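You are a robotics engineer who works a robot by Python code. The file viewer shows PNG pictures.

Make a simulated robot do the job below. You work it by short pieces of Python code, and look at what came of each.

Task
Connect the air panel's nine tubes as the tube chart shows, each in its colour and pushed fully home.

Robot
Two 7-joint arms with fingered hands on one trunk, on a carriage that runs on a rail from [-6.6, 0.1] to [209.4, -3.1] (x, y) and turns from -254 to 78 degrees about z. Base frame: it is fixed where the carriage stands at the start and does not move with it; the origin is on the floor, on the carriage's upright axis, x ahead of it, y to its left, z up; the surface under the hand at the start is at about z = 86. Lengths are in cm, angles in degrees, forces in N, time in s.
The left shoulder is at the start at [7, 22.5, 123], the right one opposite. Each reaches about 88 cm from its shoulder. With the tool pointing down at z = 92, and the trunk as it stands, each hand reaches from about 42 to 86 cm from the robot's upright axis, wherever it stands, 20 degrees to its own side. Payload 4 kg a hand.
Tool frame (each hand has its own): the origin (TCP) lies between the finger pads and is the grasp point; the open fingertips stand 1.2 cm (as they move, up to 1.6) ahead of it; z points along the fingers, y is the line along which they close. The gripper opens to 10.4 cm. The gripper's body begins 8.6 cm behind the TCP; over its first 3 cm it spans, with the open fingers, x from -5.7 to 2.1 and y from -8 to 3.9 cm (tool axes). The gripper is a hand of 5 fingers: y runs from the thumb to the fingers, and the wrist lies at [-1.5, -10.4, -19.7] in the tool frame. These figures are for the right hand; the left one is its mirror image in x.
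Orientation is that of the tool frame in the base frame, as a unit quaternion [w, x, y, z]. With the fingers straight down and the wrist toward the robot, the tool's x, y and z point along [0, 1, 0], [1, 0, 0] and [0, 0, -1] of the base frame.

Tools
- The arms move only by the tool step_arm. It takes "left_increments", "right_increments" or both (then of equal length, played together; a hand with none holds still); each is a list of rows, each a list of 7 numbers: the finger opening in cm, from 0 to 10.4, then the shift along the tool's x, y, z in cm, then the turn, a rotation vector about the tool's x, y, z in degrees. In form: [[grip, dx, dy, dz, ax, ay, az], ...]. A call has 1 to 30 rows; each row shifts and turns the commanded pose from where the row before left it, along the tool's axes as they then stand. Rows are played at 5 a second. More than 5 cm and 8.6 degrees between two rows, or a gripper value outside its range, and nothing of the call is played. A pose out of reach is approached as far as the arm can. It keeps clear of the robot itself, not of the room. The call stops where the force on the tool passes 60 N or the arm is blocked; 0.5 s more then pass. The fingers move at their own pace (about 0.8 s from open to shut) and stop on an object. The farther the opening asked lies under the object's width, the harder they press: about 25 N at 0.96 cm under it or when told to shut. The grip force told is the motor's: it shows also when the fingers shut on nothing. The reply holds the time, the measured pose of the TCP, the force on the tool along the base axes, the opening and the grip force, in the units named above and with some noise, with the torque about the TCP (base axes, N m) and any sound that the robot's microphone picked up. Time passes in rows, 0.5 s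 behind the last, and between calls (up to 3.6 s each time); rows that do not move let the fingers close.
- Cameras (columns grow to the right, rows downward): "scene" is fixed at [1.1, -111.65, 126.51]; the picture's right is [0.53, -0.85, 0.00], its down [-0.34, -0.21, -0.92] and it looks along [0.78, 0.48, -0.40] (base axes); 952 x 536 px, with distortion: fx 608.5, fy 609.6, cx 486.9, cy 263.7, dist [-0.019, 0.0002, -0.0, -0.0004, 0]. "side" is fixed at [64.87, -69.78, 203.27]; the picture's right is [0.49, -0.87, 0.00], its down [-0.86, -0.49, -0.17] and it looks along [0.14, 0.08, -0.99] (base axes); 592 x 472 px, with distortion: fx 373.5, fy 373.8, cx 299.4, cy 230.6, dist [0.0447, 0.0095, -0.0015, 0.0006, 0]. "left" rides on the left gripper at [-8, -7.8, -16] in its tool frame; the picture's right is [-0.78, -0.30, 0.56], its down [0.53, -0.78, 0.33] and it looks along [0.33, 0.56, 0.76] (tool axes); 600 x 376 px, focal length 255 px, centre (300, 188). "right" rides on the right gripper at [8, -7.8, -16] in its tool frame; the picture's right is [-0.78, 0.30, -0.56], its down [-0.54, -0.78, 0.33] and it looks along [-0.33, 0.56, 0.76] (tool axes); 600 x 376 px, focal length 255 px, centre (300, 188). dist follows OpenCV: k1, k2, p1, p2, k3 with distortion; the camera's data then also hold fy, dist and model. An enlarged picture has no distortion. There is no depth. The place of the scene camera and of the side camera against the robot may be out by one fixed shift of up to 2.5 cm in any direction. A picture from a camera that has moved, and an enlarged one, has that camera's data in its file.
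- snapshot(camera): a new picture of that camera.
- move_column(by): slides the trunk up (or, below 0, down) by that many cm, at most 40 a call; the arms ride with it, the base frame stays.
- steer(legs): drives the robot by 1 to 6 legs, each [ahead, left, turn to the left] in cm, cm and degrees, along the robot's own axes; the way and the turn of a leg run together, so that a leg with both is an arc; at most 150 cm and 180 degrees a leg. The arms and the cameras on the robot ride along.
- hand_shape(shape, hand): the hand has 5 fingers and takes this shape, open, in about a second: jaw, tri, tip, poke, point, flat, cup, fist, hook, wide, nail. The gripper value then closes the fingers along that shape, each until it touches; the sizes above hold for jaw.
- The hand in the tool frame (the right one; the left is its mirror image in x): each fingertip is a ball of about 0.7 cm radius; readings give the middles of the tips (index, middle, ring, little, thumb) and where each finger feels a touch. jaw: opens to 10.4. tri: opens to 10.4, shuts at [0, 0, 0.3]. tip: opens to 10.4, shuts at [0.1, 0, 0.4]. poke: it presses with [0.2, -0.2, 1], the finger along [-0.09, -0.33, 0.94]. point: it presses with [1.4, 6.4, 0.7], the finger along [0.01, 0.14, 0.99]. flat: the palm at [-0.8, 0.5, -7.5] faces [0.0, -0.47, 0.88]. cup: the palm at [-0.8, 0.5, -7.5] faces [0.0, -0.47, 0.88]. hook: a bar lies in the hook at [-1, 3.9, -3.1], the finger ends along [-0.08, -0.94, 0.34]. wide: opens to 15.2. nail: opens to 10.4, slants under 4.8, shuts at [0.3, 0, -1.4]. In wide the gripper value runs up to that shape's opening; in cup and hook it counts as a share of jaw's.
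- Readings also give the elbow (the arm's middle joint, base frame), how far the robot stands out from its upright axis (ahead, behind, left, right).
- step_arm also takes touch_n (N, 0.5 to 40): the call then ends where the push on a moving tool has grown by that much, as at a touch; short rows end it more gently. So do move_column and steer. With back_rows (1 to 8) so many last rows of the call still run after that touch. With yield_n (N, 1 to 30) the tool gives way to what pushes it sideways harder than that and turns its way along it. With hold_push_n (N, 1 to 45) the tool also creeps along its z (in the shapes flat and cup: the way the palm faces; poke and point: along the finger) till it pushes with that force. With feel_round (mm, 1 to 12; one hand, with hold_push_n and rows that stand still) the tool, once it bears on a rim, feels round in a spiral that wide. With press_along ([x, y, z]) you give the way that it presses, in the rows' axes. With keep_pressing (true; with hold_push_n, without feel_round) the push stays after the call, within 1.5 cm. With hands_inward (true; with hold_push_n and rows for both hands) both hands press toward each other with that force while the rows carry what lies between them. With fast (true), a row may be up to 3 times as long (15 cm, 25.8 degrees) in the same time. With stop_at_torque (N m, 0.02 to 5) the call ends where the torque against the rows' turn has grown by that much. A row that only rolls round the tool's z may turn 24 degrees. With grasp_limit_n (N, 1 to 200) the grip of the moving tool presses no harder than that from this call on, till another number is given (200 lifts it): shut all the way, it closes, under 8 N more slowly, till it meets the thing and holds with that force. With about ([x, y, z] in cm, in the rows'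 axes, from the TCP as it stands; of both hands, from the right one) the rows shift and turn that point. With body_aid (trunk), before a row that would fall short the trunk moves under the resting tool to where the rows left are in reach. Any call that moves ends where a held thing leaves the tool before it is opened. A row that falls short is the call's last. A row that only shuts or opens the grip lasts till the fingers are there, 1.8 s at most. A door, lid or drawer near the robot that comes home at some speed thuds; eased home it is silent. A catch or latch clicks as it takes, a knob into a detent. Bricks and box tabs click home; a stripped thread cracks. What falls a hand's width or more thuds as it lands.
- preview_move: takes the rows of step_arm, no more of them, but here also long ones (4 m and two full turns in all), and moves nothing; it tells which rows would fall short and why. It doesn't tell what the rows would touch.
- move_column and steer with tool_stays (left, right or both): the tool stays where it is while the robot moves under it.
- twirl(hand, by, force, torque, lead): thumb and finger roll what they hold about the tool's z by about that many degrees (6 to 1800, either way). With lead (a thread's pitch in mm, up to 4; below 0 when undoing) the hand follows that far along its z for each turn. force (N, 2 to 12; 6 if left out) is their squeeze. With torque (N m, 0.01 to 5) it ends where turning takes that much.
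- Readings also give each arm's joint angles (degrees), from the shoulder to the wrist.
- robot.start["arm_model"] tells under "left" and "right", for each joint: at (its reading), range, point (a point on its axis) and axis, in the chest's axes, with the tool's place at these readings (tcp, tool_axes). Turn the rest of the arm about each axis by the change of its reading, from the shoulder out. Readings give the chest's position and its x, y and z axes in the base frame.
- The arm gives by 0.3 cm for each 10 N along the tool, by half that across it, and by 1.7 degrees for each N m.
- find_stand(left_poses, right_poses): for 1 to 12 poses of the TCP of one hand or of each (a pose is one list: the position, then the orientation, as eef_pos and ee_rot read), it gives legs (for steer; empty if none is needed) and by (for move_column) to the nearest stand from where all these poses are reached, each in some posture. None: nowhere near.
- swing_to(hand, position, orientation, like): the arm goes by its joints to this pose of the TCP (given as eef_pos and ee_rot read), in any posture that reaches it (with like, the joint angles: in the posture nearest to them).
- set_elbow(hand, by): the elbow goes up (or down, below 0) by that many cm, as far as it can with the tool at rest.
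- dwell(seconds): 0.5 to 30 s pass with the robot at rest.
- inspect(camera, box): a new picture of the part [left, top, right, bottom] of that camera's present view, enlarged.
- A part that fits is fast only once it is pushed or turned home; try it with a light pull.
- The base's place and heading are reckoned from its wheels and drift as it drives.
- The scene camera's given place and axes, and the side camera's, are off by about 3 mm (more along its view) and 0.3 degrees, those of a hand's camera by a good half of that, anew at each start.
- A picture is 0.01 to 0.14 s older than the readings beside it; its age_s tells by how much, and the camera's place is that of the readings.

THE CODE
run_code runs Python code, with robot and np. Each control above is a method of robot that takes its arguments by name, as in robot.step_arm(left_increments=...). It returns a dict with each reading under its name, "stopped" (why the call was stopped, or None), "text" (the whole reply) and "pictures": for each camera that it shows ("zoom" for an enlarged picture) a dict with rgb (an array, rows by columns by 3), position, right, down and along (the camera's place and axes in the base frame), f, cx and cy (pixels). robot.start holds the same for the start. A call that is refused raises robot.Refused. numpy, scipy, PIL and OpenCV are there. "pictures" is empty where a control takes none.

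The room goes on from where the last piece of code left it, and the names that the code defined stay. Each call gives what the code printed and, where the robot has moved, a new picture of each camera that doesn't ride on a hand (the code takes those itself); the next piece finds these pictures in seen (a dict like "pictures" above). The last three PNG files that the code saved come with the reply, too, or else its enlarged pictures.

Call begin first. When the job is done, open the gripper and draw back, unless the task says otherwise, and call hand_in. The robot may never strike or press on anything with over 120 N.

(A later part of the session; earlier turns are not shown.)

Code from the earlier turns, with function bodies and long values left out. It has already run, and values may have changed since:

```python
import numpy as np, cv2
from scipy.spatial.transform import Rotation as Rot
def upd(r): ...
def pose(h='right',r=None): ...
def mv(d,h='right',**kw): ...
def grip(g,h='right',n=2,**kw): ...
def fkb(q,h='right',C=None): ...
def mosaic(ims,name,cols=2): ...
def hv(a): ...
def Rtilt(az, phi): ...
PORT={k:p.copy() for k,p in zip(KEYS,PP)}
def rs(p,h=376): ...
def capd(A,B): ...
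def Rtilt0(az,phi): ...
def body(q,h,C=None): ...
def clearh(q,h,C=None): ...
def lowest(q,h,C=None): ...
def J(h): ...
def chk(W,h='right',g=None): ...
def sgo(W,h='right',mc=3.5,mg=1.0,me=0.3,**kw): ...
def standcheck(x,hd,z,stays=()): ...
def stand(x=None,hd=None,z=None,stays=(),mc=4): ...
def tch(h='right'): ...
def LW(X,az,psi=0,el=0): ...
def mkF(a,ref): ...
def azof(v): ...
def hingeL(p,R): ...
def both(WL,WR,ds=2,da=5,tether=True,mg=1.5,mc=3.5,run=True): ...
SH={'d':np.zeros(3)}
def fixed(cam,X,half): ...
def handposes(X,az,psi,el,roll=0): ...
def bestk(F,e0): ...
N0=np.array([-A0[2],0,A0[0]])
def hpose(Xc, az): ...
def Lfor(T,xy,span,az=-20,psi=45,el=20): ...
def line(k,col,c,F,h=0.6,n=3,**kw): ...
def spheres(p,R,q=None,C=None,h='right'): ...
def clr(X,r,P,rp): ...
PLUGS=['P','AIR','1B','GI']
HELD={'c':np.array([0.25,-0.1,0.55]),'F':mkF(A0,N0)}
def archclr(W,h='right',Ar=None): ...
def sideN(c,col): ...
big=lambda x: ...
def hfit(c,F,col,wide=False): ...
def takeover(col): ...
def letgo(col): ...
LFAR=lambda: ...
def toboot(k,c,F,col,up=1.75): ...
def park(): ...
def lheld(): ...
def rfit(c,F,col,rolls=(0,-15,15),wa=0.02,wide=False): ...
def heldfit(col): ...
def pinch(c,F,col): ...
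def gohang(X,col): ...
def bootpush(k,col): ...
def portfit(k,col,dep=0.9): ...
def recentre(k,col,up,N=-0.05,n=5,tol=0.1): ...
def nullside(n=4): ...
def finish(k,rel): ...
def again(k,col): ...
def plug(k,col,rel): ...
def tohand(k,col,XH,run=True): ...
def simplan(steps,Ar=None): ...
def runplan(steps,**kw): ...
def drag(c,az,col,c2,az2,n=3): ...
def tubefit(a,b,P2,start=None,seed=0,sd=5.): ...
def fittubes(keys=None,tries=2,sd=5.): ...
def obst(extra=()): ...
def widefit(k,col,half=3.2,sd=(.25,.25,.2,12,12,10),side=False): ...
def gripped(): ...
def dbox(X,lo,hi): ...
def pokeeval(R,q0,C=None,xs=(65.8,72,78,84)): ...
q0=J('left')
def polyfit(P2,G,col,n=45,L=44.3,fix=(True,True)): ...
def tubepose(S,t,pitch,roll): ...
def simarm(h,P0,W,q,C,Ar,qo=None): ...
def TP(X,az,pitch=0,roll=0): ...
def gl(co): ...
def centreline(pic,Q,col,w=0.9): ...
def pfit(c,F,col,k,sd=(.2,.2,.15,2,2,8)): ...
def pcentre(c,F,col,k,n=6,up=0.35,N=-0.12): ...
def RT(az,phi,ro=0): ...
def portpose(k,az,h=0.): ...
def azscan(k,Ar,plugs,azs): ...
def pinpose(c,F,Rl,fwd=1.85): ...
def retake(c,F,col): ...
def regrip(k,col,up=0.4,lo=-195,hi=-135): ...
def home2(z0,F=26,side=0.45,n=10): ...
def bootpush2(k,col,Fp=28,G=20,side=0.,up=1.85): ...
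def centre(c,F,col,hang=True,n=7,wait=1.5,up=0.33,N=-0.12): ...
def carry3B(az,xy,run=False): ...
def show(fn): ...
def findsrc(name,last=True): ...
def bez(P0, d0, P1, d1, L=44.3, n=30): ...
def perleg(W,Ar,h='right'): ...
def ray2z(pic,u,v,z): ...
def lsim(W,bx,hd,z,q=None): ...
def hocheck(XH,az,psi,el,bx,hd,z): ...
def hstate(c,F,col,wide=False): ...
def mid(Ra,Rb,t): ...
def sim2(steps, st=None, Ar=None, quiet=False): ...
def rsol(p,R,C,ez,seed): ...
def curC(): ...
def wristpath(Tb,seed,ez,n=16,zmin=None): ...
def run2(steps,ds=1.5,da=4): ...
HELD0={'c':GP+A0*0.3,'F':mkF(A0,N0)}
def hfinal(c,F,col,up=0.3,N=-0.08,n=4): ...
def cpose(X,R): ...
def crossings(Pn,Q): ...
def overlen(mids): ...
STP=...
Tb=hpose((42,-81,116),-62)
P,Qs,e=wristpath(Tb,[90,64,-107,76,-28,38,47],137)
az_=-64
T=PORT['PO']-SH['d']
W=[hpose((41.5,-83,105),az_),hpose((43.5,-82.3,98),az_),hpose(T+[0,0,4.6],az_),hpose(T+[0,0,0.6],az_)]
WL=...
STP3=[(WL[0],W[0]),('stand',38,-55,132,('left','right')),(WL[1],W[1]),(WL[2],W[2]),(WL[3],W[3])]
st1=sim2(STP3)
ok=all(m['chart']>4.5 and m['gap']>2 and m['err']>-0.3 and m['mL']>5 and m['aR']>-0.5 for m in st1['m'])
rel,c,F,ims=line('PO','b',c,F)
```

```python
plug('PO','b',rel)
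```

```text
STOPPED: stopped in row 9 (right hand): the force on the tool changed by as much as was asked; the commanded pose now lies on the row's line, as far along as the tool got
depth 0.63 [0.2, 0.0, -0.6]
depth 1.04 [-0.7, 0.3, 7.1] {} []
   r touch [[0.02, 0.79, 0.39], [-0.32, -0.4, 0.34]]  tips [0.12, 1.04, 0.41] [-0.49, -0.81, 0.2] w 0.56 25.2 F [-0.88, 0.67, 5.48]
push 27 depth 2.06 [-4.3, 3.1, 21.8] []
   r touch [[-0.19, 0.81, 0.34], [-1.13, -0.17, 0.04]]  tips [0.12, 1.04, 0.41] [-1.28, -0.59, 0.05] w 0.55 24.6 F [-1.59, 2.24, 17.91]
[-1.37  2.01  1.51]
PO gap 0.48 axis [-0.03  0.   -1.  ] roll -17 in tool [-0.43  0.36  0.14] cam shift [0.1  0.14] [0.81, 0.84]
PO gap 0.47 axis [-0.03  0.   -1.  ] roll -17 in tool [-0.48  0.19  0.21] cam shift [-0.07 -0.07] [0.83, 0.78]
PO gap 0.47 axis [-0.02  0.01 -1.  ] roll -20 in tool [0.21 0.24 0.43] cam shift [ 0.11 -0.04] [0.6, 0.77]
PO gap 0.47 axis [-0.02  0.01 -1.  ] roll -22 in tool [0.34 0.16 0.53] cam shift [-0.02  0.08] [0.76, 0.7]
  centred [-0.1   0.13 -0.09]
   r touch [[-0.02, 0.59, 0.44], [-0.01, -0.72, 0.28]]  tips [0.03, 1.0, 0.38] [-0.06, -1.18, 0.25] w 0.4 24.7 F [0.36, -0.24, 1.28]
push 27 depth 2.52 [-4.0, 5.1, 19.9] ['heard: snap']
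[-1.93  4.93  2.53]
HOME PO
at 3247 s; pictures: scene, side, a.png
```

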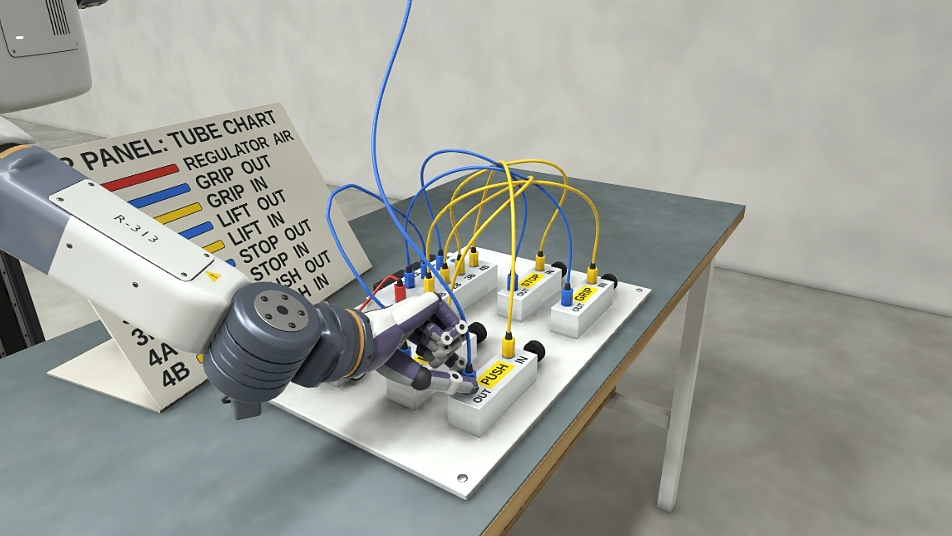

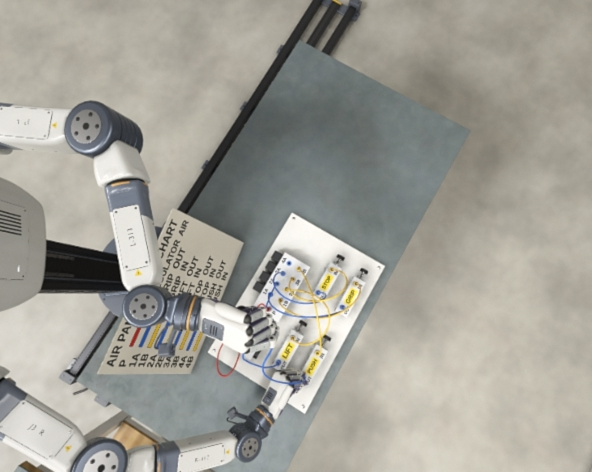

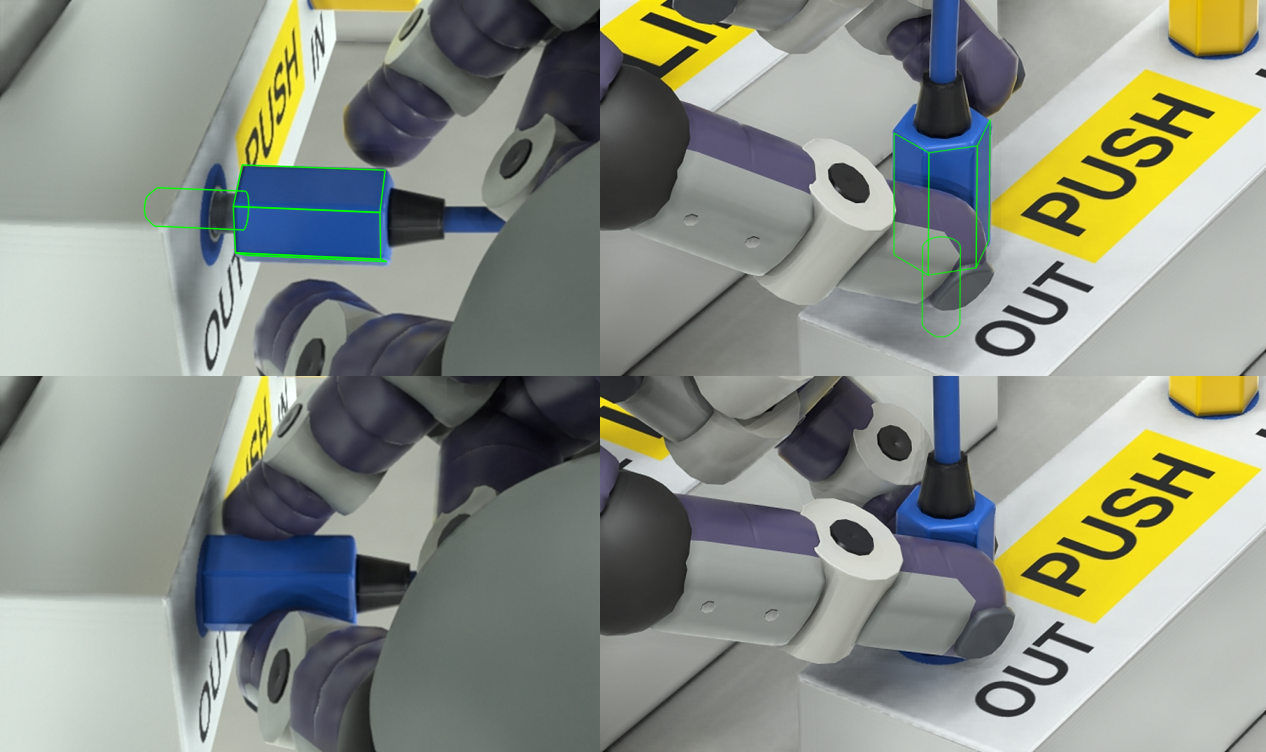

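```python
grip(2.4,n=2); PLUGS.append('PO'); p,R=pose(); b=-hv(azof(R@N0)); print(azof(R@N0),p)
W=[(p+b*1.6+[0,0,1.4],R),(p+b*2.6+[-1.5,-0.8,3.2],R),(p+[-7,1,6],R),(p+[-10,1,13],R)]
perleg(W,obst()); print(chk(W))
sgo(W,ds=1.0,touch_n=6); tch(); tch('left'); a1=fixed('scene',[50,-76,105],18); a2=fixed('scene',PORT['PO']+[0,0,1.5],3)
```

```text
-63.55252411724236 [ 45.31 -81.29  91.77]
[ 44.6 -79.9  93.2] clr 1.3 plugs -0.2
[ 42.7 -79.8  95. ] clr 1.9 plugs 1.1
[ 38.3 -80.3  97.8] clr 3.6 plugs 2.7
[ 35.3 -80.3 104.8] clr 7.3 plugs 7.2
{'chart': 10.9, 'err': 0.0, 'gap': 22.4, 'low': 95.8, 'jm': 36.1, 'q': [84, 71, -111, 67, 3, 42, 24], 'pv': 'every row is in reach'}
miss 0.45 0.5
   r touch None  tips [-0.03, 1.97, 0.35] [0.02, -1.97, 0.28] w 2.46 0.0 F [1.1, 0.4, -0.2]
   l touch [[-0.2, 0.15, -0.88], [-0.3, -0.31, -1.05]]  tips [-0.47, 0.69, -1.38] [-0.31, -0.71, -1.55] w 0.03 6.8 F [-0.7, 0.1, 0.8]
at 3258 s; pictures: scene, side, 4143_zoom.png, 4144_zoom.png
```

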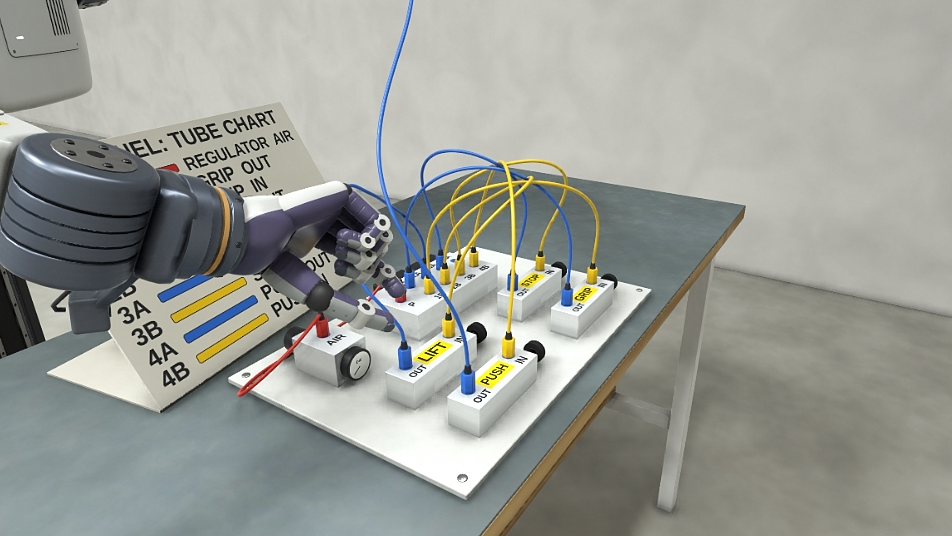

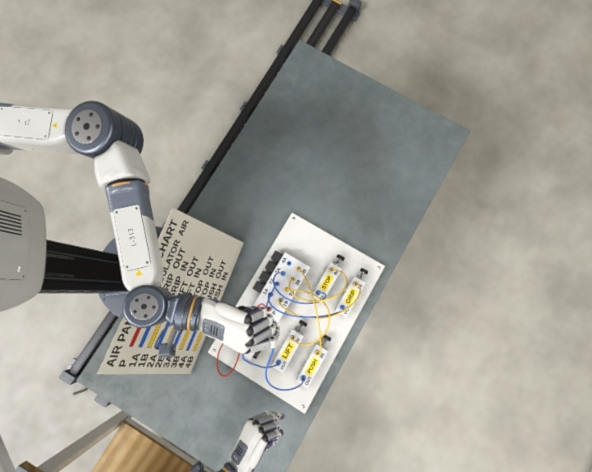

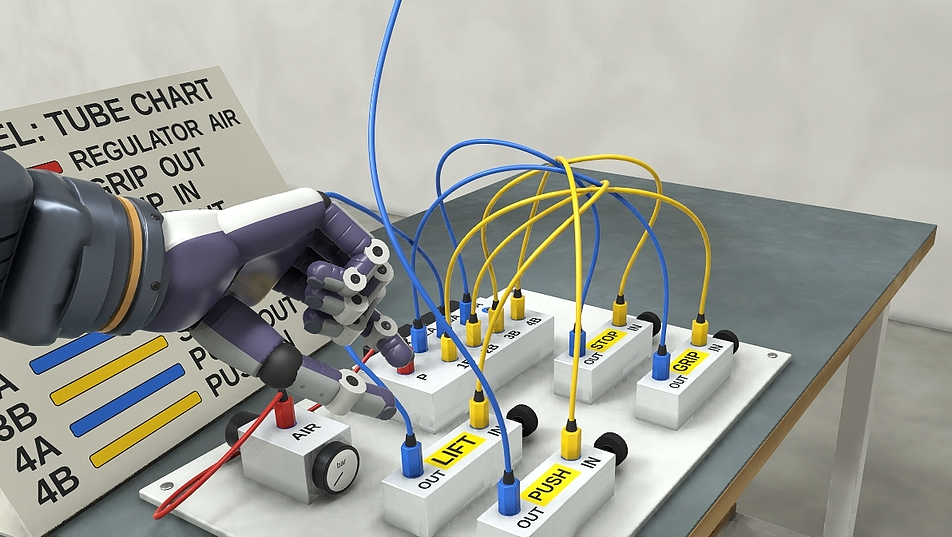

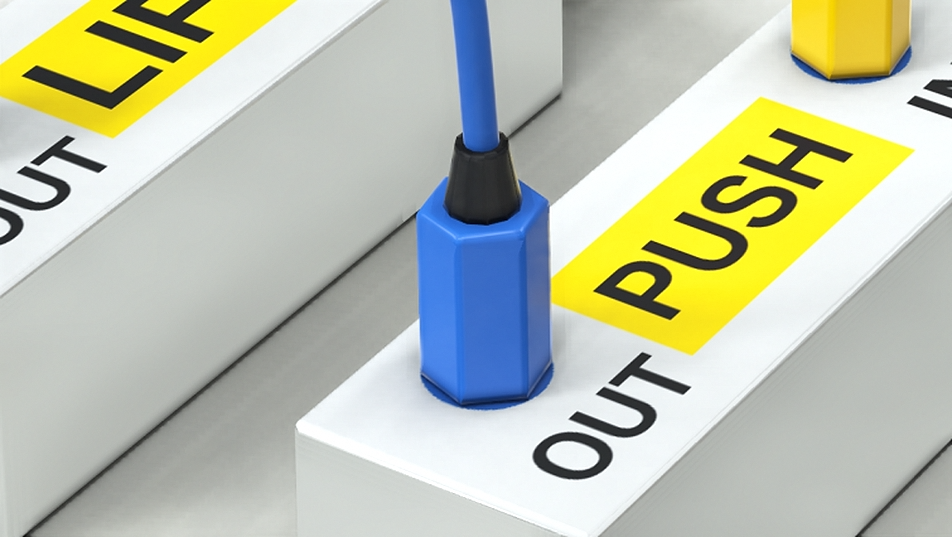

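```python
HELD.update(HELD0)
sgo([hpose((34,-80,117),-62)],g=2.6)
stand(38,-56,138,stays=('left',))
Pb,Qs,e=wristpath(hpose((33,-72,123),-118),[80,70,-90,111,24,-65,15],136)
print(e,chk(Pb),archclr(Pb))
for i in range(0,16,4):
    sgo(Pb[i:i+4]); print(J('right').round())
tch('left')
XH=np.array([72.5,-65.5,120.]); (pl,Rl),(pr,Rr)=handposes(XH,20,52,15)
print(np.linalg.norm(hingeL(pl,Rl)-PORT['PO']-[0,0,3]))
STP=[('stand',38,-76,138,('left',)),('stand',54,-76,138,('left',)),(LW((68,-66.5,127),20,48,28),None),('stand',68,-73,133,('left',)),((pl,Rl),None)]
print(np.linalg.norm(hingeL(*STP[2][0])-PORT['PO']-[0,0,3]))
st1=sim2(STP); ok=all(m['chart']>4.5 and m['gap']>2 and m['err']>-0.3 and m['mL']>5 and m['aR']>2 and m['aL']>2 for m in st1['m']); print(ok)
if ok: run2(STP,ds=1.2,da=3); upd(robot.dwell(seconds=1.5)); tch('left'); a1=fixed('scene',[60,-73,108],18); a2=fixed('side',[60,-73,108],20)
```

```text
1.7562416956196413e-11 {'chart': 17.0, 'err': 0.1, 'gap': 5.7, 'low': 124.0, 'jm': 22.7, 'q': [106, 79, -109, 121, 34, -61, 13], 'pv': 'every row is in reach'} arch 19.3 at 29/29, plugs 30.5
[ 102.   88. -112.   96.  -27.   17.   50.]
[-17. 106.  -8. 111. -48. -19.  89.]
[-24. 128.  -9. 119. -18. -38.  87.]
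[-26. 143.  -4. 121.  19. -37.  73.]
   l touch [[-0.16, 0.15, -0.88], [-0.32, -0.33, -1.1]]  tips [-0.47, 0.69, -1.38] [-0.22, -0.96, -1.47] w 0.02 7.5 F [-0.8, -0.2, -0.1]
39.69072385188743
39.74742887118173
S chart 16.8 aR 19.1 aL 20.7 plugs 30.8 gap 5.3 q6 36.8 mR 4.1 mL 14.3 err 0.0 span 46.7 L [99, 19, -100, 96, 13, -81, 59] R [-26, 143, -4, 121, 19, -37, 73] c [9.0, -66.0, 123.0] top [59.0, -68.0, 133.0]
S chart 15.4 aR 22.8 aL 20.7 plugs 33.7 gap 7.8 q6 36.8 mR 4.1 mL 17.5 err 0.0 span 46.7 L [98, -6, -98, 81, 16, -90, 59] R [-26, 143, -4, 121, 19, -37, 73] c [25.0, -66.0, 123.0] top [59.0, -68.0, 133.0]
g chart 16.0 aR 22.8 aL 15.0 plugs 33.7 gap 8.8 q6 36.8 mR 4.1 mL 20.0 err 0.0 span 39.9 L [91, 9, -102, 92, 5, -90, 73] R [-26, 143, -4, 121, 19, -37, 73] c [25.0, -66.0, 123.0] top [69.0, -67.0, 126.0]
S chart 15.1 aR 10.1 aL 15.0 plugs 23.8 gap 1.0 q6 36.8 mR 4.1 mL 5.9 err 0.0 span 39.9 L [94, -16, -96, 72, 10, -93, 67] R [-26, 143, -4, 121, 19, -37, 73] c [43.0, -68.0, 118.0] top [69.0, -67.0, 126.0]
g chart 12.2 aR 10.1 aL 12.7 plugs 23.8 gap 2.1 q6 36.8 mR 4.1 mL 9.3 err 0.0 span 28.0 L [86, -4, -101, 88, -2, -95, 86] R [-26, 143, -4, 121, 19, -37, 73] c [43.0, -68.0, 118.0] top [75.0, -65.0, 120.0]
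False
at 3271 s; pictures: scene, side
```

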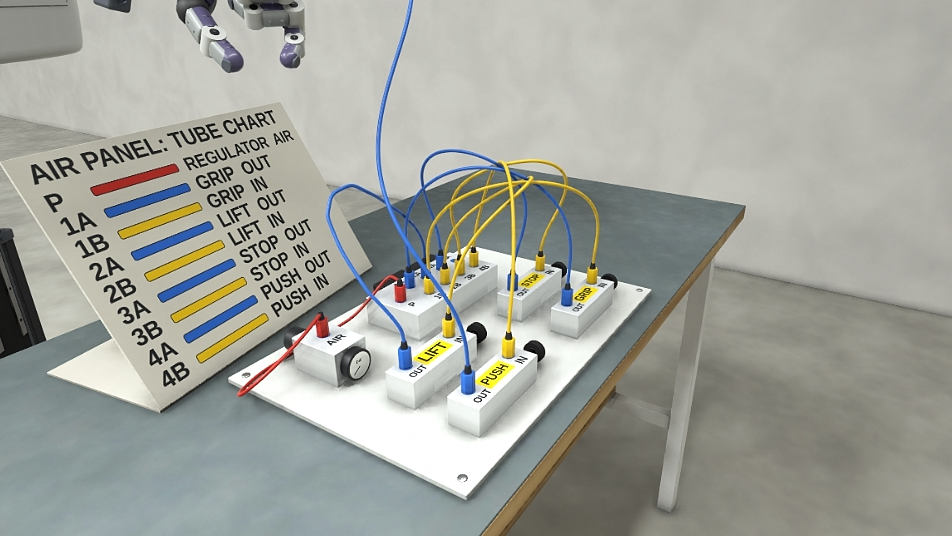

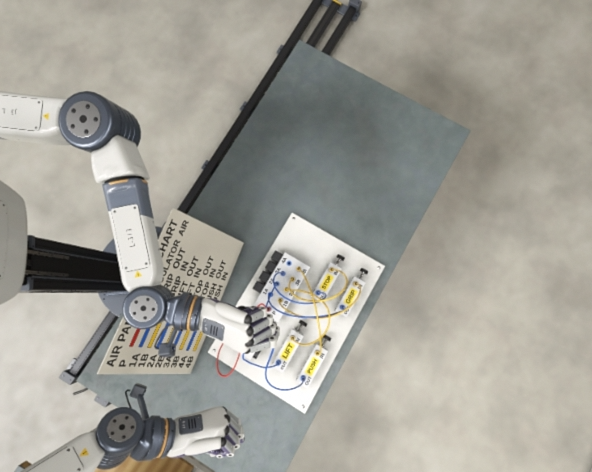

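```python
run2(STP[:1]); print(J('right').round(),fkb(J('right'),'right')[2][[0,3,5]].round())
p,R=pose(); W=[(p+[6,-6,3],R)]; print(chk(W)); sgo(W); print(J('right').round(),fkb(J('right'),'right')[2][3].round())
for i in range(3):
    upd(robot.set_elbow(hand='right',by=-6)); q=J('right'); print(q.round(),fkb(q,'right')[2][3].round(),clearh(q,'right'))
    if fkb(q,'right')[2][3][2]<140: break
tch('left')
```

```text
[-26. 142.  -4. 121.  18. -37.  73.] [[ 25. -11. 138.]
 [  1. -31. 161.]
 [ 13. -48. 137.]]
{'chart': 18.4, 'err': 0.0, 'gap': 15.3, 'low': 127.8, 'jm': 3.0, 'q': [-35, 144, 13, 109, 39, -38, 54], 'pv': 'every row is in reach'}
[-35. 144.  13. 109.  39. -38.  54.] [  3. -35. 160.]
[-42. 130.  30. 109.  42. -48.  36.] [ -3. -35. 154.] 21.49175227033413
[-56. 120.  50. 109.  41. -56.  24.] [ -6. -35. 148.] 21.554732840896527
[-65. 118.  62. 109.  39. -60.  19.] [ -7. -35. 145.] 21.545526911577863
   l touch [[-0.23, 0.14, -0.88], [-0.32, -0.37, -1.18]]  tips [-0.47, 0.69, -1.38] [-0.22, -0.96, -1.47] w 0.02 7.0 F [0.8, -0.6, 0.4]
at 3280 s; pictures: scene, side
```

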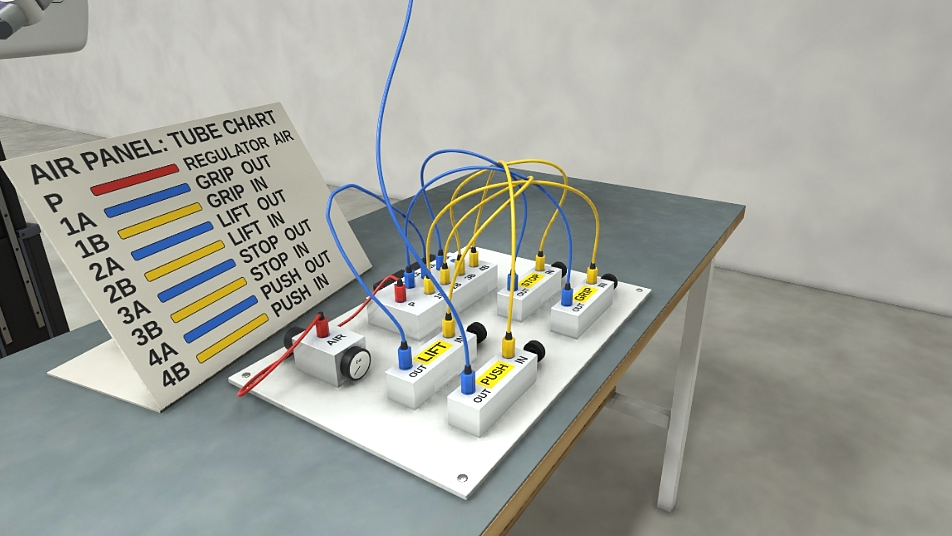

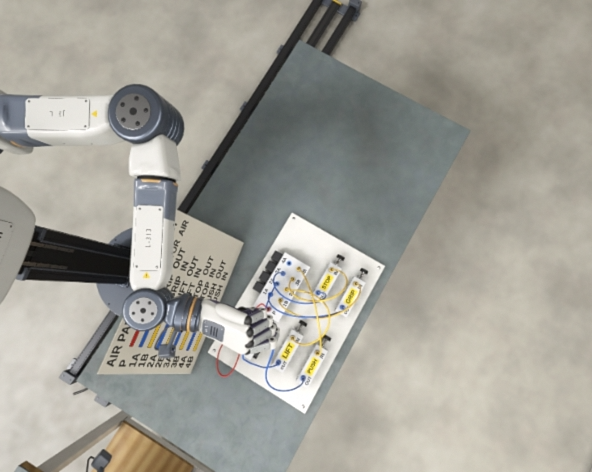

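```python
run2(STP[1:2]); q0=J('right'); print(q0.round(),pose()[0])
def jpath(qa,qb,n=8):
    out=[]
    for t in np.linspace(0,1,n+1):
        q=qa+(qb-qa)*t; P_,T_,pts=fkb(q,'right'); X_,r_=spheres(P_,T_,q)
        out.append((P_,T_)); print(q.round().astype(int).tolist(),P_.round().tolist(),'el',pts[3].round().tolist(),'chart %.0f arch %.0f gap %.0f'%(clearh(q,'right'),clr(X_,r_,obst(),0.2),capd(body(q,'right'),body(J('left'),'left'))[0]))
    return out
qm=np.array([-40,97,38,112,39,-60,19.]); qn=np.array([100,80,-102,112,39,-60,19.])
A_=jpath(q0,qm,4); print(); B_=jpath(qm,qn,6)
```

```text
STAND NOT SAFE {'chart': np.float64(21.4), 'err': np.float64(0.0), 'gap': np.float64(-0.3), 'low': np.float64(126.1)}
Traceback (most recent call last):
  File "code392", line 1, in <module>
    run2(STP[1:2]); q0=J('right'); print(q0.round(),pose()[0])
    ~~~~^^^^^^^^^^
  File "code350", line 6, in run2
    if isinstance(s_[0],str): stand(*s_[1:4],stays=s_[4])
                              ~~~~~^^^^^^^^^^^^^^^^^^^^^^
RuntimeError: unsafe stand
at 3280 s; pictures: none, as the robot has not moved
```

```python
q0=J('right'); print(q0.round(),pose()[0],standcheck(46,-76,138,('left',)))
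def jpath(qa,qb,n=8):
    out=[]
    for t in np.linspace(0,1,n+1):
        q=qa+(qb-qa)*t; P_,T_,pts=fkb(q,'right'); X_,r_=spheres(P_,T_,q)
        out.append((P_,T_)); print(q.round().astype(int).tolist(),P_.round().tolist(),'el',pts[3].round().tolist(),'chart %.0f arch %.0f gap %.0f'%(clearh(q,'right'),clr(X_,r_,obst(),0.2),capd(body(q,'right'),body(J('left'),'left'))[0]))
    return out
qm=np.array([-45,98,43,118,39,-60,19.]); qn=np.array([110,78,-112,118,39,-60,19.])
A_=jpath(q0,qm,4); print(); B_=jpath(qm,qn,6)
mosaic([robot.snapshot(camera='right')['pictures']['right'],fixed('side',[5,-50,100],45)],'a')
```

```text
[-65. 118.  62. 109.  39. -60.  19.] [ 15.12 -71.69 126.5 ] {'chart': np.float64(21.4), 'err': np.float64(0.0), 'gap': np.float64(7.5), 'low': np.float64(126.1)}
[-65, 118, 62, 109, 39, -60, 19] [15.0, -72.0, 127.0] el [-7.0, -35.0, 145.0] chart 22 arch 31 gap 15
[-60, 113, 57, 111, 39, -60, 19] [11.0, -70.0, 127.0] el [-9.0, -33.0, 145.0] chart 22 arch 34 gap 18
[-55, 108, 52, 113, 39, -60, 19] [8.0, -69.0, 127.0] el [-10.0, -30.0, 144.0] chart 22 arch 36 gap 21
[-50, 103, 48, 116, 39, -60, 19] [6.0, -67.0, 126.0] el [-12.0, -28.0, 143.0] chart 22 arch 37 gap 23
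[-45, 98, 43, 118, 39, -60, 19] [4.0, -65.0, 125.0] el [-13.0, -26.0, 142.0] chart 21 arch 39 gap 24

[-45, 98, 43, 118, 39, -60, 19] [4.0, -65.0, 125.0] el [-13.0, -26.0, 142.0] chart 21 arch 39 gap 24
[-19, 95, 17, 118, 39, -60, 19] [0.0, -64.0, 124.0] el [-14.0, -24.0, 141.0] chart 22 arch 41 gap 27
[7, 91, -9, 118, 39, -60, 19] [-0.0, -63.0, 123.0] el [-15.0, -23.0, 139.0] chart 22 arch 41 gap 27
[32, 88, -34, 118, 39, -60, 19] [2.0, -64.0, 121.0] el [-14.0, -23.0, 137.0] chart 21 arch 39 gap 26
[58, 85, -60, 118, 39, -60, 19] [5.0, -64.0, 121.0] el [-14.0, -25.0, 137.0] chart 20 arch 37 gap 24
[84, 81, -86, 118, 39, -60, 19] [8.0, -65.0, 122.0] el [-13.0, -28.0, 138.0] chart 19 arch 36 gap 22
[110, 78, -112, 118, 39, -60, 19] [9.0, -66.0, 124.0] el [-12.0, -29.0, 141.0] chart 19 arch 36 gap 21
at 3280 s; pictures: a.png
```

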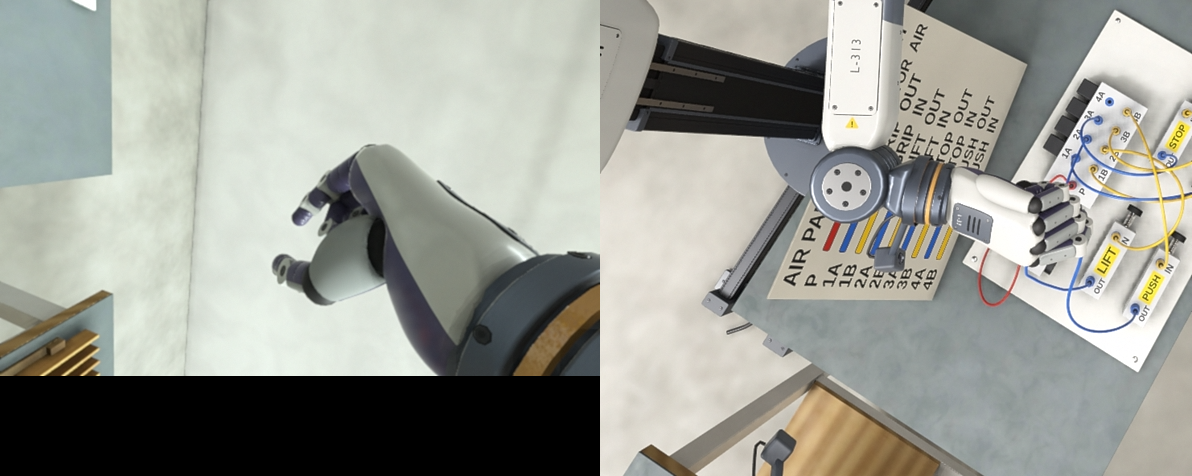

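```python
stand(46,-76,138,stays=('left',))
def quat(R):
    x,y,z,w=Rot.from_matrix(R).as_quat(); return [float(w),float(x),float(y),float(z)]
P_,T_,_=fkb(qm,'right'); sgo([(P_,T_)]); print(J('right').round())
qc=J('right')
for qq in ([30,89,-32,118,39,-60,19.],[110,78,-112,118,39,-60,19.]):
    P_,T_,_=fkb(np.array(qq),'right')
    try:
        r=upd(robot.swing_to(hand='right',position=[float(v) for v in P_],orientation=quat(T_),like=[float(v) for v in qq])); print(J('right').round(),pose()[0])
    except robot.Refused as e: print('refused',e); break
tch('left')
```

```text
[-45.  98.  43. 118.  39. -60.  19.]
[-19.  91.  18. 118.  41. -59.  19.] [  8.76 -63.54 121.12]
[-68. 102.  67. 118.  41. -61.  18.] [ 17.32 -66.38 122.48]
   l touch [[-0.19, 0.17, -0.8], [-0.31, -0.32, -1.08]]  tips [-0.47, 0.69, -1.38] [-0.22, -0.96, -1.47] w 0.03 7.1 F [-0.5, 0.6, 0.4]
at 3292 s; pictures: scene, side
```

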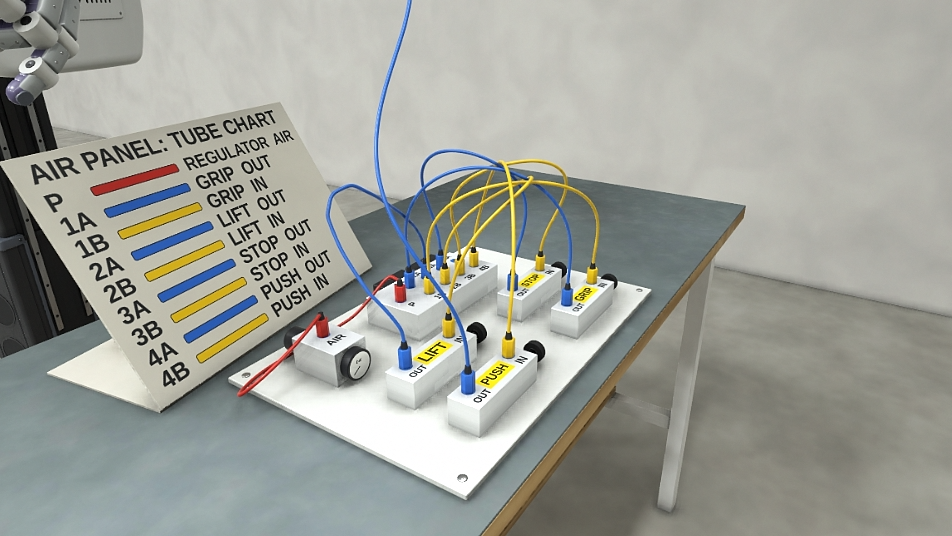

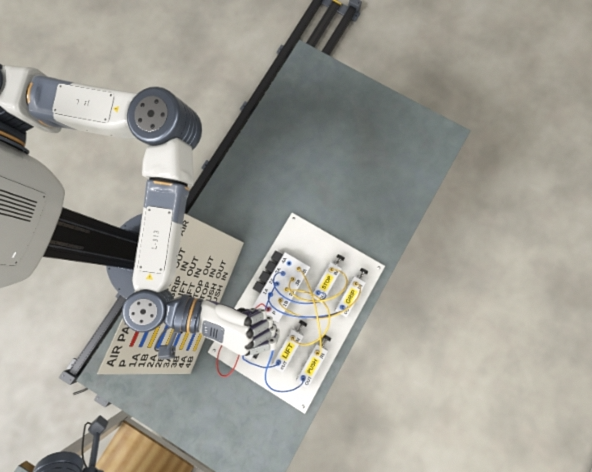

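```python
print(r['text'][:400])
P_,T_,_=fkb(np.array([0,93,0,118,41,-59,19.]),'right'); print(chk([(P_,T_)])); sgo([(P_,T_)]); print(J('right').round(),fkb(J('right'),'right')[2][3].round())
for i in range(3):
    upd(robot.set_elbow(hand='right',by=-4)); q=J('right'); print(q.round(),fkb(q,'right')[2][3].round(),round(clearh(q,'right')),round(lowest(q,'right')))
    if q[1]<82: break
```

```text
time: 3292.3
left_eef_pos: [58.83, -67.95, 132.7]
left_ee_rot: [0.323, 0.883, -0.012, 0.341]
left_ft_force: [-0.5, 0.6, 0.4]
left_wrist_torque: [0.0, 0.03, -0.04]
left_grip_width: 0.03
left_gripper_force: 7.1
left_shape: nail
left_fingertips: [[-0.47, 0.69, -1.38], [0.72, -0.27, -5.79], [2.47, -0.34, -6.5], [3.69, -0.59, -7.01], [-0.22, -0.96, -1.47]]
left_touch: [[-0.19, 0.17, -0.8], -, -, -, [-0
{'chart': 16.8, 'err': 0.0, 'gap': 14.7, 'low': 126.4, 'jm': 3.0, 'q': [-62, 90, 64, 118, 41, -61, 16], 'pv': 'every row is in reach'}
[-60.  90.  60. 118.  39. -60.  18.] [ -7. -23. 137.]
[-60.  90.  60. 118.  39. -60.  18.] [ -7. -23. 137.] 18 127
[-60.  90.  60. 118.  39. -60.  18.] [ -7. -23. 137.] 18 127
[-60.  90.  60. 118.  39. -60.  18.] [ -7. -23. 137.] 18 127
at 3295 s; pictures: scene, side
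```

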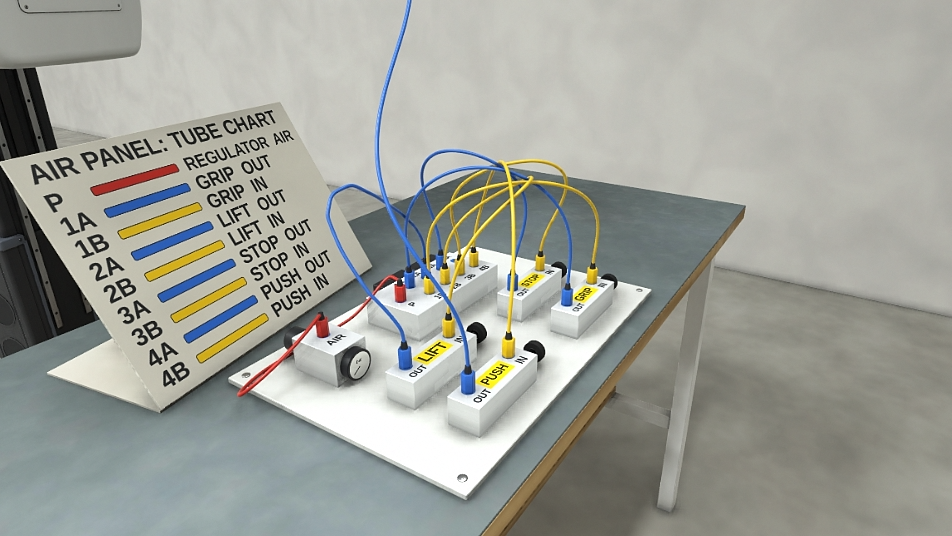

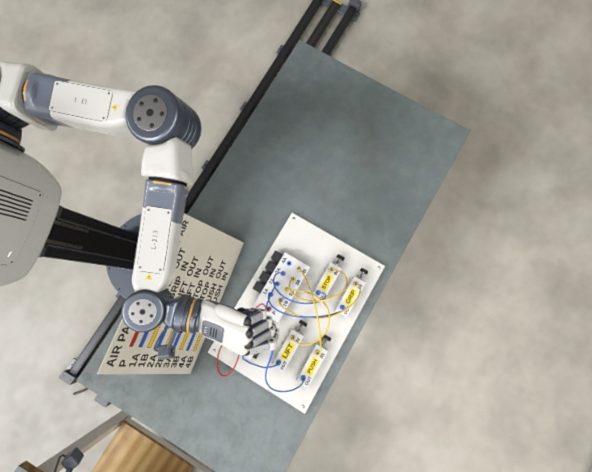

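```python
QS=[np.array([a,b,-a+d,118,39,-60,18.]) for a,b,d in ((-55,80,0),(-25,77,8),(10,77,12),(45,76,10),(80,75,4),(105,75,0))]
qa=J('right')
for qb in QS:
    jpath(qa,qb,1); qa=qb
```

```text
[-60, 90, 60, 118, 39, -60, 18] [8.0, -64.0, 123.0] el [-7.0, -23.0, 137.0] chart 18 arch 34 gap 19
[-55, 80, 55, 118, 39, -60, 18] [3.0, -61.0, 119.0] el [-7.0, -18.0, 134.0] chart 18 arch 37 gap 24
[-55, 80, 55, 118, 39, -60, 18] [3.0, -61.0, 119.0] el [-7.0, -18.0, 134.0] chart 18 arch 37 gap 24
[-25, 77, 33, 118, 39, -60, 18] [6.0, -63.0, 123.0] el [-7.0, -20.0, 131.0] chart 20 arch 37 gap 21
[-25, 77, 33, 118, 39, -60, 18] [6.0, -63.0, 123.0] el [-7.0, -20.0, 131.0] chart 20 arch 37 gap 21
[10, 77, 2, 118, 39, -60, 18] [13.0, -66.0, 126.0] el [-5.0, -24.0, 130.0] chart 21 arch 35 gap 17
[10, 77, 2, 118, 39, -60, 18] [13.0, -66.0, 126.0] el [-5.0, -24.0, 130.0] chart 21 arch 35 gap 17
[45, 76, -35, 118, 39, -60, 18] [20.0, -68.0, 126.0] el [-4.0, -28.0, 132.0] chart 21 arch 31 gap 12
[45, 76, -35, 118, 39, -60, 18] [20.0, -68.0, 126.0] el [-4.0, -28.0, 132.0] chart 21 arch 31 gap 12
[80, 75, -76, 118, 39, -60, 18] [23.0, -67.0, 125.0] el [-3.0, -31.0, 136.0] chart 19 arch 27 gap 10
[80, 75, -76, 118, 39, -60, 18] [23.0, -67.0, 125.0] el [-3.0, -31.0, 136.0] chart 19 arch 27 gap 10
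[105, 75, -105, 118, 39, -60, 18] [21.0, -67.0, 124.0] el [-3.0, -31.0, 140.0] chart 18 arch 27 gap 11
at 3295 s; pictures: none, as the robot has not moved
```

```python
QS[0][2]+=7
for qq in QS:
    P_,T_,_=fkb(qq,'right')
    try:
        r=upd(robot.swing_to(hand='right',position=[float(v) for v in P_],orientation=quat(T_),like=[float(v) for v in qq])); q=J('right'); print(q.round(),pose()[0],fkb(q,'right')[2][3].round())
    except robot.Refused as e: print('refused',e); break
    if abs(q[0]-qq[0])>45: print('off track'); break
tch('left')
```

```text
[-54.  80.  61. 118.  40. -60.  17.] [  2.29 -62.25 124.91] [ -7. -18. 134.]
[-24.  77.  32. 118.  39. -60.  18.] [  6.03 -63.41 122.2 ] [ -7. -20. 130.]
[ 10.  76.   2. 118.  39. -60.  17.] [ 12.75 -66.18 125.75] [ -5. -24. 130.]
[ 43.  76. -32. 118.  39. -60.  18.] [ 19.52 -67.42 125.97] [ -4. -28. 131.]
[ 76.  75. -71. 118.  39. -61.  17.] [ 22.77 -67.34 124.51] [ -3. -31. 135.]
[ 93.  76. -92. 118.  37. -62.  16.] [ 20.6  -67.28 123.8 ] [ -3. -31. 138.]
   l touch [[-0.19, 0.17, -0.9], [-0.31, -0.34, -1.06]]  tips [-0.47, 0.69, -1.38] [-0.22, -0.96, -1.47] w 0.03 7.0 F [0.2, -0.7, -1.1]
at 3305 s; pictures: scene, side
```

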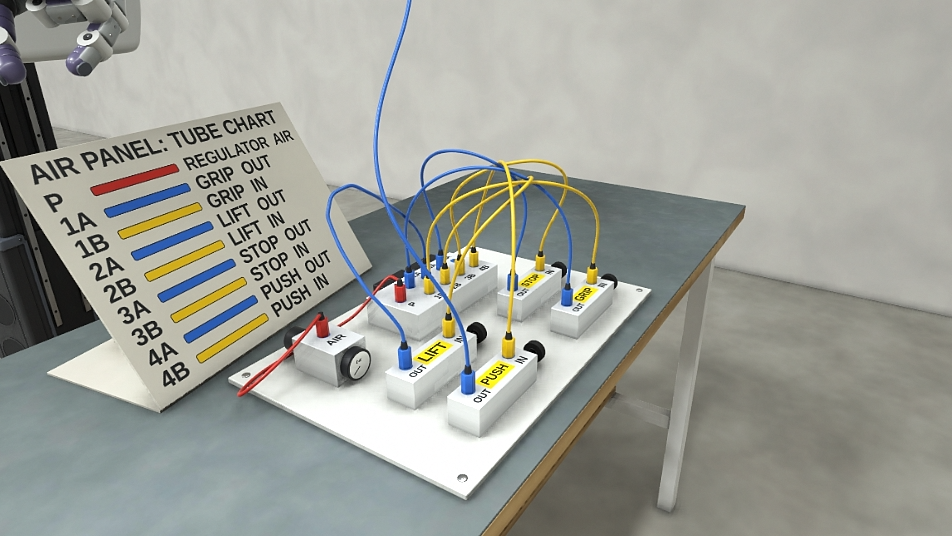

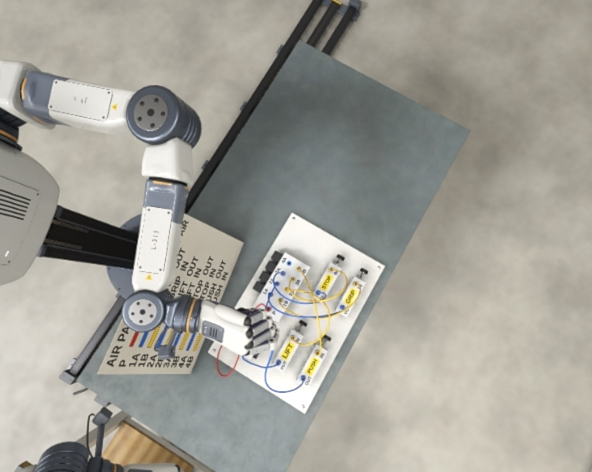

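```python
p,R=pose()
STP=[(LW((68,-66.5,127),20,48,28),(p+[0,-4,4],R)),('stand',56,-76,138,('left',)),((pl,Rl),None),('stand',68,-73,132,('left',))]
st1=sim2(STP); ok=all(m['chart']>4.5 and m['gap']>2 and m['err']>-0.3 and m['mL']>5 and m['aR']>2 and m['aL']>2 for m in st1['m']); print(ok)
if ok: run2(STP,ds=1.2,da=3); upd(robot.dwell(seconds=1.5)); tch('left'); a1=fixed('scene',[60,-73,108],18); a2=fixed('side',[60,-73,108],20)
```

```text
g chart 18.6 aR 27.7 aL 15.0 plugs 37.5 gap 12.2 q6 61.1 mR 27.6 mL 28.2 err 0.0 span 45.2 L [92, 20, -102, 97, 4, -84, 73] R [97, 71, -90, 109, 45, -61, 8] c [20.0, -71.0, 127.0] top [69.0, -67.0, 126.0]
S chart 18.7 aR 25.2 aL 15.0 plugs 36.4 gap 11.1 q6 61.1 mR 35.3 mL 23.4 err 0.0 span 45.2 L [91, 6, -101, 90, 6, -91, 73] R [97, 71, -90, 109, 45, -61, 8] c [30.0, -72.0, 128.0] top [69.0, -67.0, 126.0]
g chart 12.2 aR 25.2 aL 12.7 plugs 36.4 gap 12.6 q6 61.1 mR 35.3 mL 23.8 err 0.0 span 42.3 L [83, 18, -105, 99, -9, -89, 91] R [97, 71, -90, 109, 45, -61, 8] c [30.0, -72.0, 128.0] top [75.0, -65.0, 120.0]
S chart 12.2 aR 14.1 aL 12.7 plugs 27.4 gap 3.8 q6 61.1 mR 35.3 mL 18.7 err 0.0 span 42.3 L [86, -3, -98, 88, -2, -95, 83] R [97, 71, -90, 109, 45, -61, 8] c [46.0, -73.0, 122.0] top [75.0, -65.0, 120.0]
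True
   l touch [[-0.14, 0.11, -0.84], [-0.32, -0.26, -1.1]]  tips [-0.47, 0.69, -1.38] [-0.22, -0.96, -1.47] w 0.03 6.6 F [-0.09, 0.17, -0.07]
at 3322 s; pictures: scene, side, 4198_zoom.png, 4199_zoom.png
```

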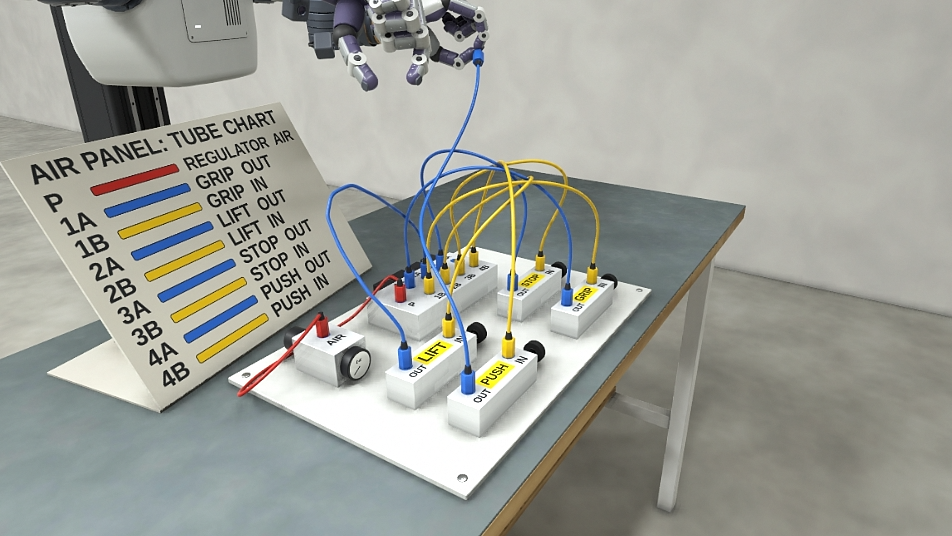

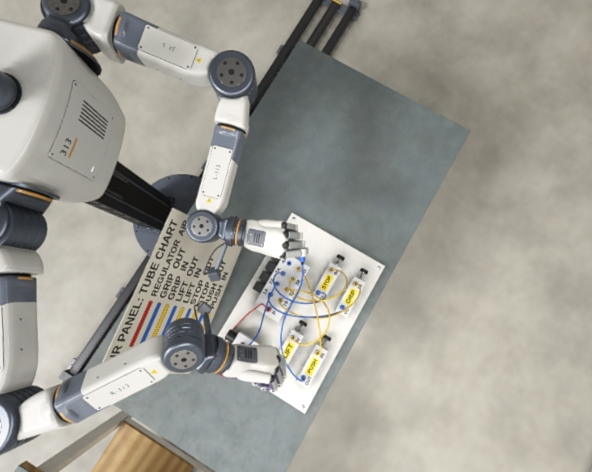

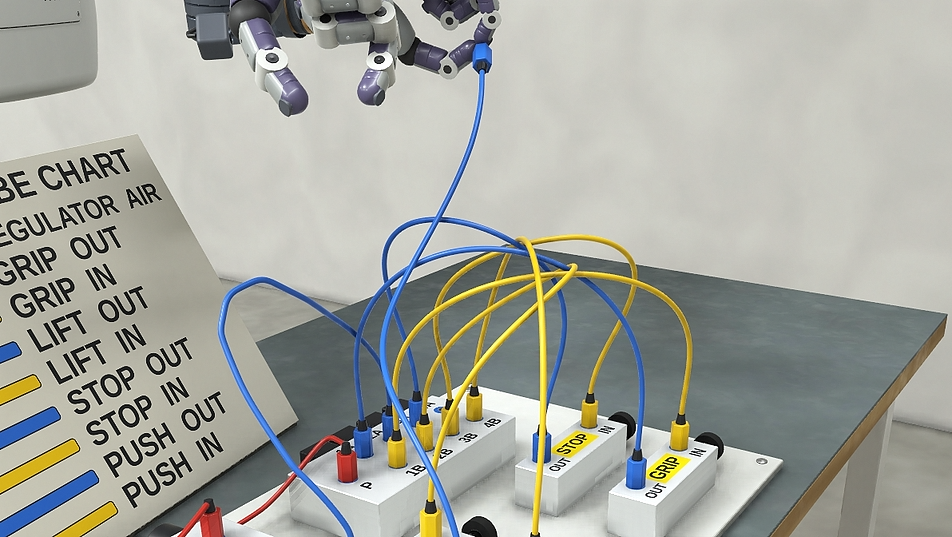

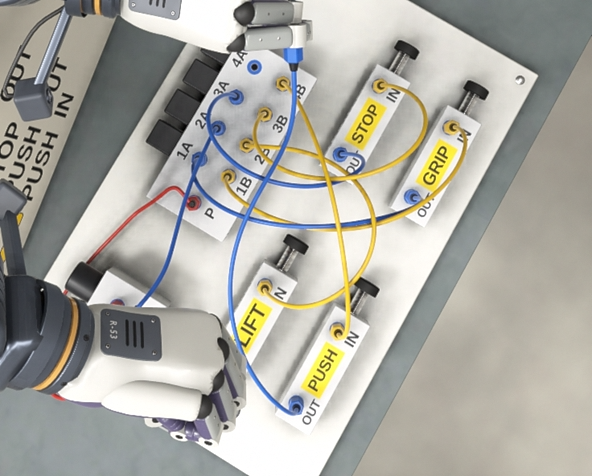

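```python
STP=[(None,(np.array([46,-72,128.]),Rtilt(-150,25))),(None,(np.array([53,-70,132.]),Rtilt0(5,20))),(None,(pr-Rr[:,2]*7+[-2,1.5,5],mid(Rtilt0(5,20),Rr,0.7))),(None,(pr-Rr[:,2]*5+[0.5,0.5,1],Rr)),(None,(pr,Rr))]
st1=sim2(STP); ok=all(m['chart']>4.5 and m['gap']>2 and m['err']>-0.3 and m['mL']>5 and m['mR']>10 and m['aR']>2 and m['aL']>2 for m in st1['m']); print(ok)
if ok:
    run2(STP[:-1]); upd(robot.dwell(seconds=1)); print(J('right').round())
    pL,RL=pose('left'); c,F,sc,ims=hfit(pL+RL@np.array([-2.2,-0.1,-0.6]),mkF(RL@[0.97,0,-0.25],-RL[:,1]),'b',True); e=bestk(F,-RL[:,1])
    print('in left',RL.T@(c-pL),'a',RL.T@F[:,2],'e',RL.T@e,sc,F[:,2]); mosaic(ims+[fixed('side',c-F[:,2]*5,9),rs(fixed('scene',c-F[:,2]*4,8))],'a')
```

```text
g chart 12.3 aR 14.2 aL 13.1 plugs 27.7 gap 4.2 q6 63.8 mR 36.5 mL 19.6 err 0.0 span 27.9 L [85, -3, -98, 88, -3, -95, 83] R [105, 65, -85, 96, 66, -78, 10] c [46.0, -72.0, 127.0] top [75.0, -65.0, 121.0]
g chart 12.3 aR 19.3 aL 13.1 plugs 33.8 gap 15.3 q6 74.8 mR 36.5 mL 19.6 err 0.0 span 27.5 L [85, -3, -98, 88, -3, -95, 83] R [103, 64, -77, 90, 85, -75, 46] c [53.0, -70.0, 132.0] top [75.0, -65.0, 121.0]
g chart 12.3 aR 16.2 aL 13.1 plugs 32.7 gap 10.8 q6 75.6 mR 33.2 mL 19.6 err 0.0 span 21.6 L [85, -3, -98, 88, -3, -95, 83] R [94, 44, -73, 64, 111, -82, 43] c [67.0, -69.0, 128.0] top [75.0, -65.0, 121.0]
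g chart 12.3 aR 9.9 aL 13.1 plugs 26.5 gap 8.3 q6 82.3 mR 29.9 mL 19.6 err 0.0 span 9.1 L [85, -3, -98, 88, -3, -95, 83] R [86, 37, -71, 51, 121, -85, 38] c [70.0, -69.0, 123.0] top [75.0, -65.0, 121.0]
g chart 11.6 aR 7.1 aL 13.1 plugs 23.2 gap 5.4 q6 77.8 mR 32.4 mL 19.6 err 0.0 span 3.3 L [85, -3, -98, 88, -3, -95, 83] R [82, 40, -72, 63, 120, -78, 43] c [73.0, -65.0, 120.0] top [75.0, -65.0, 121.0]
True
[ 85.  36. -69.  51. 119. -85.  38.]
in left [-1.98  0.07 -0.61] a [ 0.96  0.02 -0.26] e [ 0.06 -0.99  0.14] [[0.81, None, 0.45], [0.68, 0.24, 0.58]] [0.77 0.49 0.42]
at 3331 s; pictures: scene, side, a.png
```

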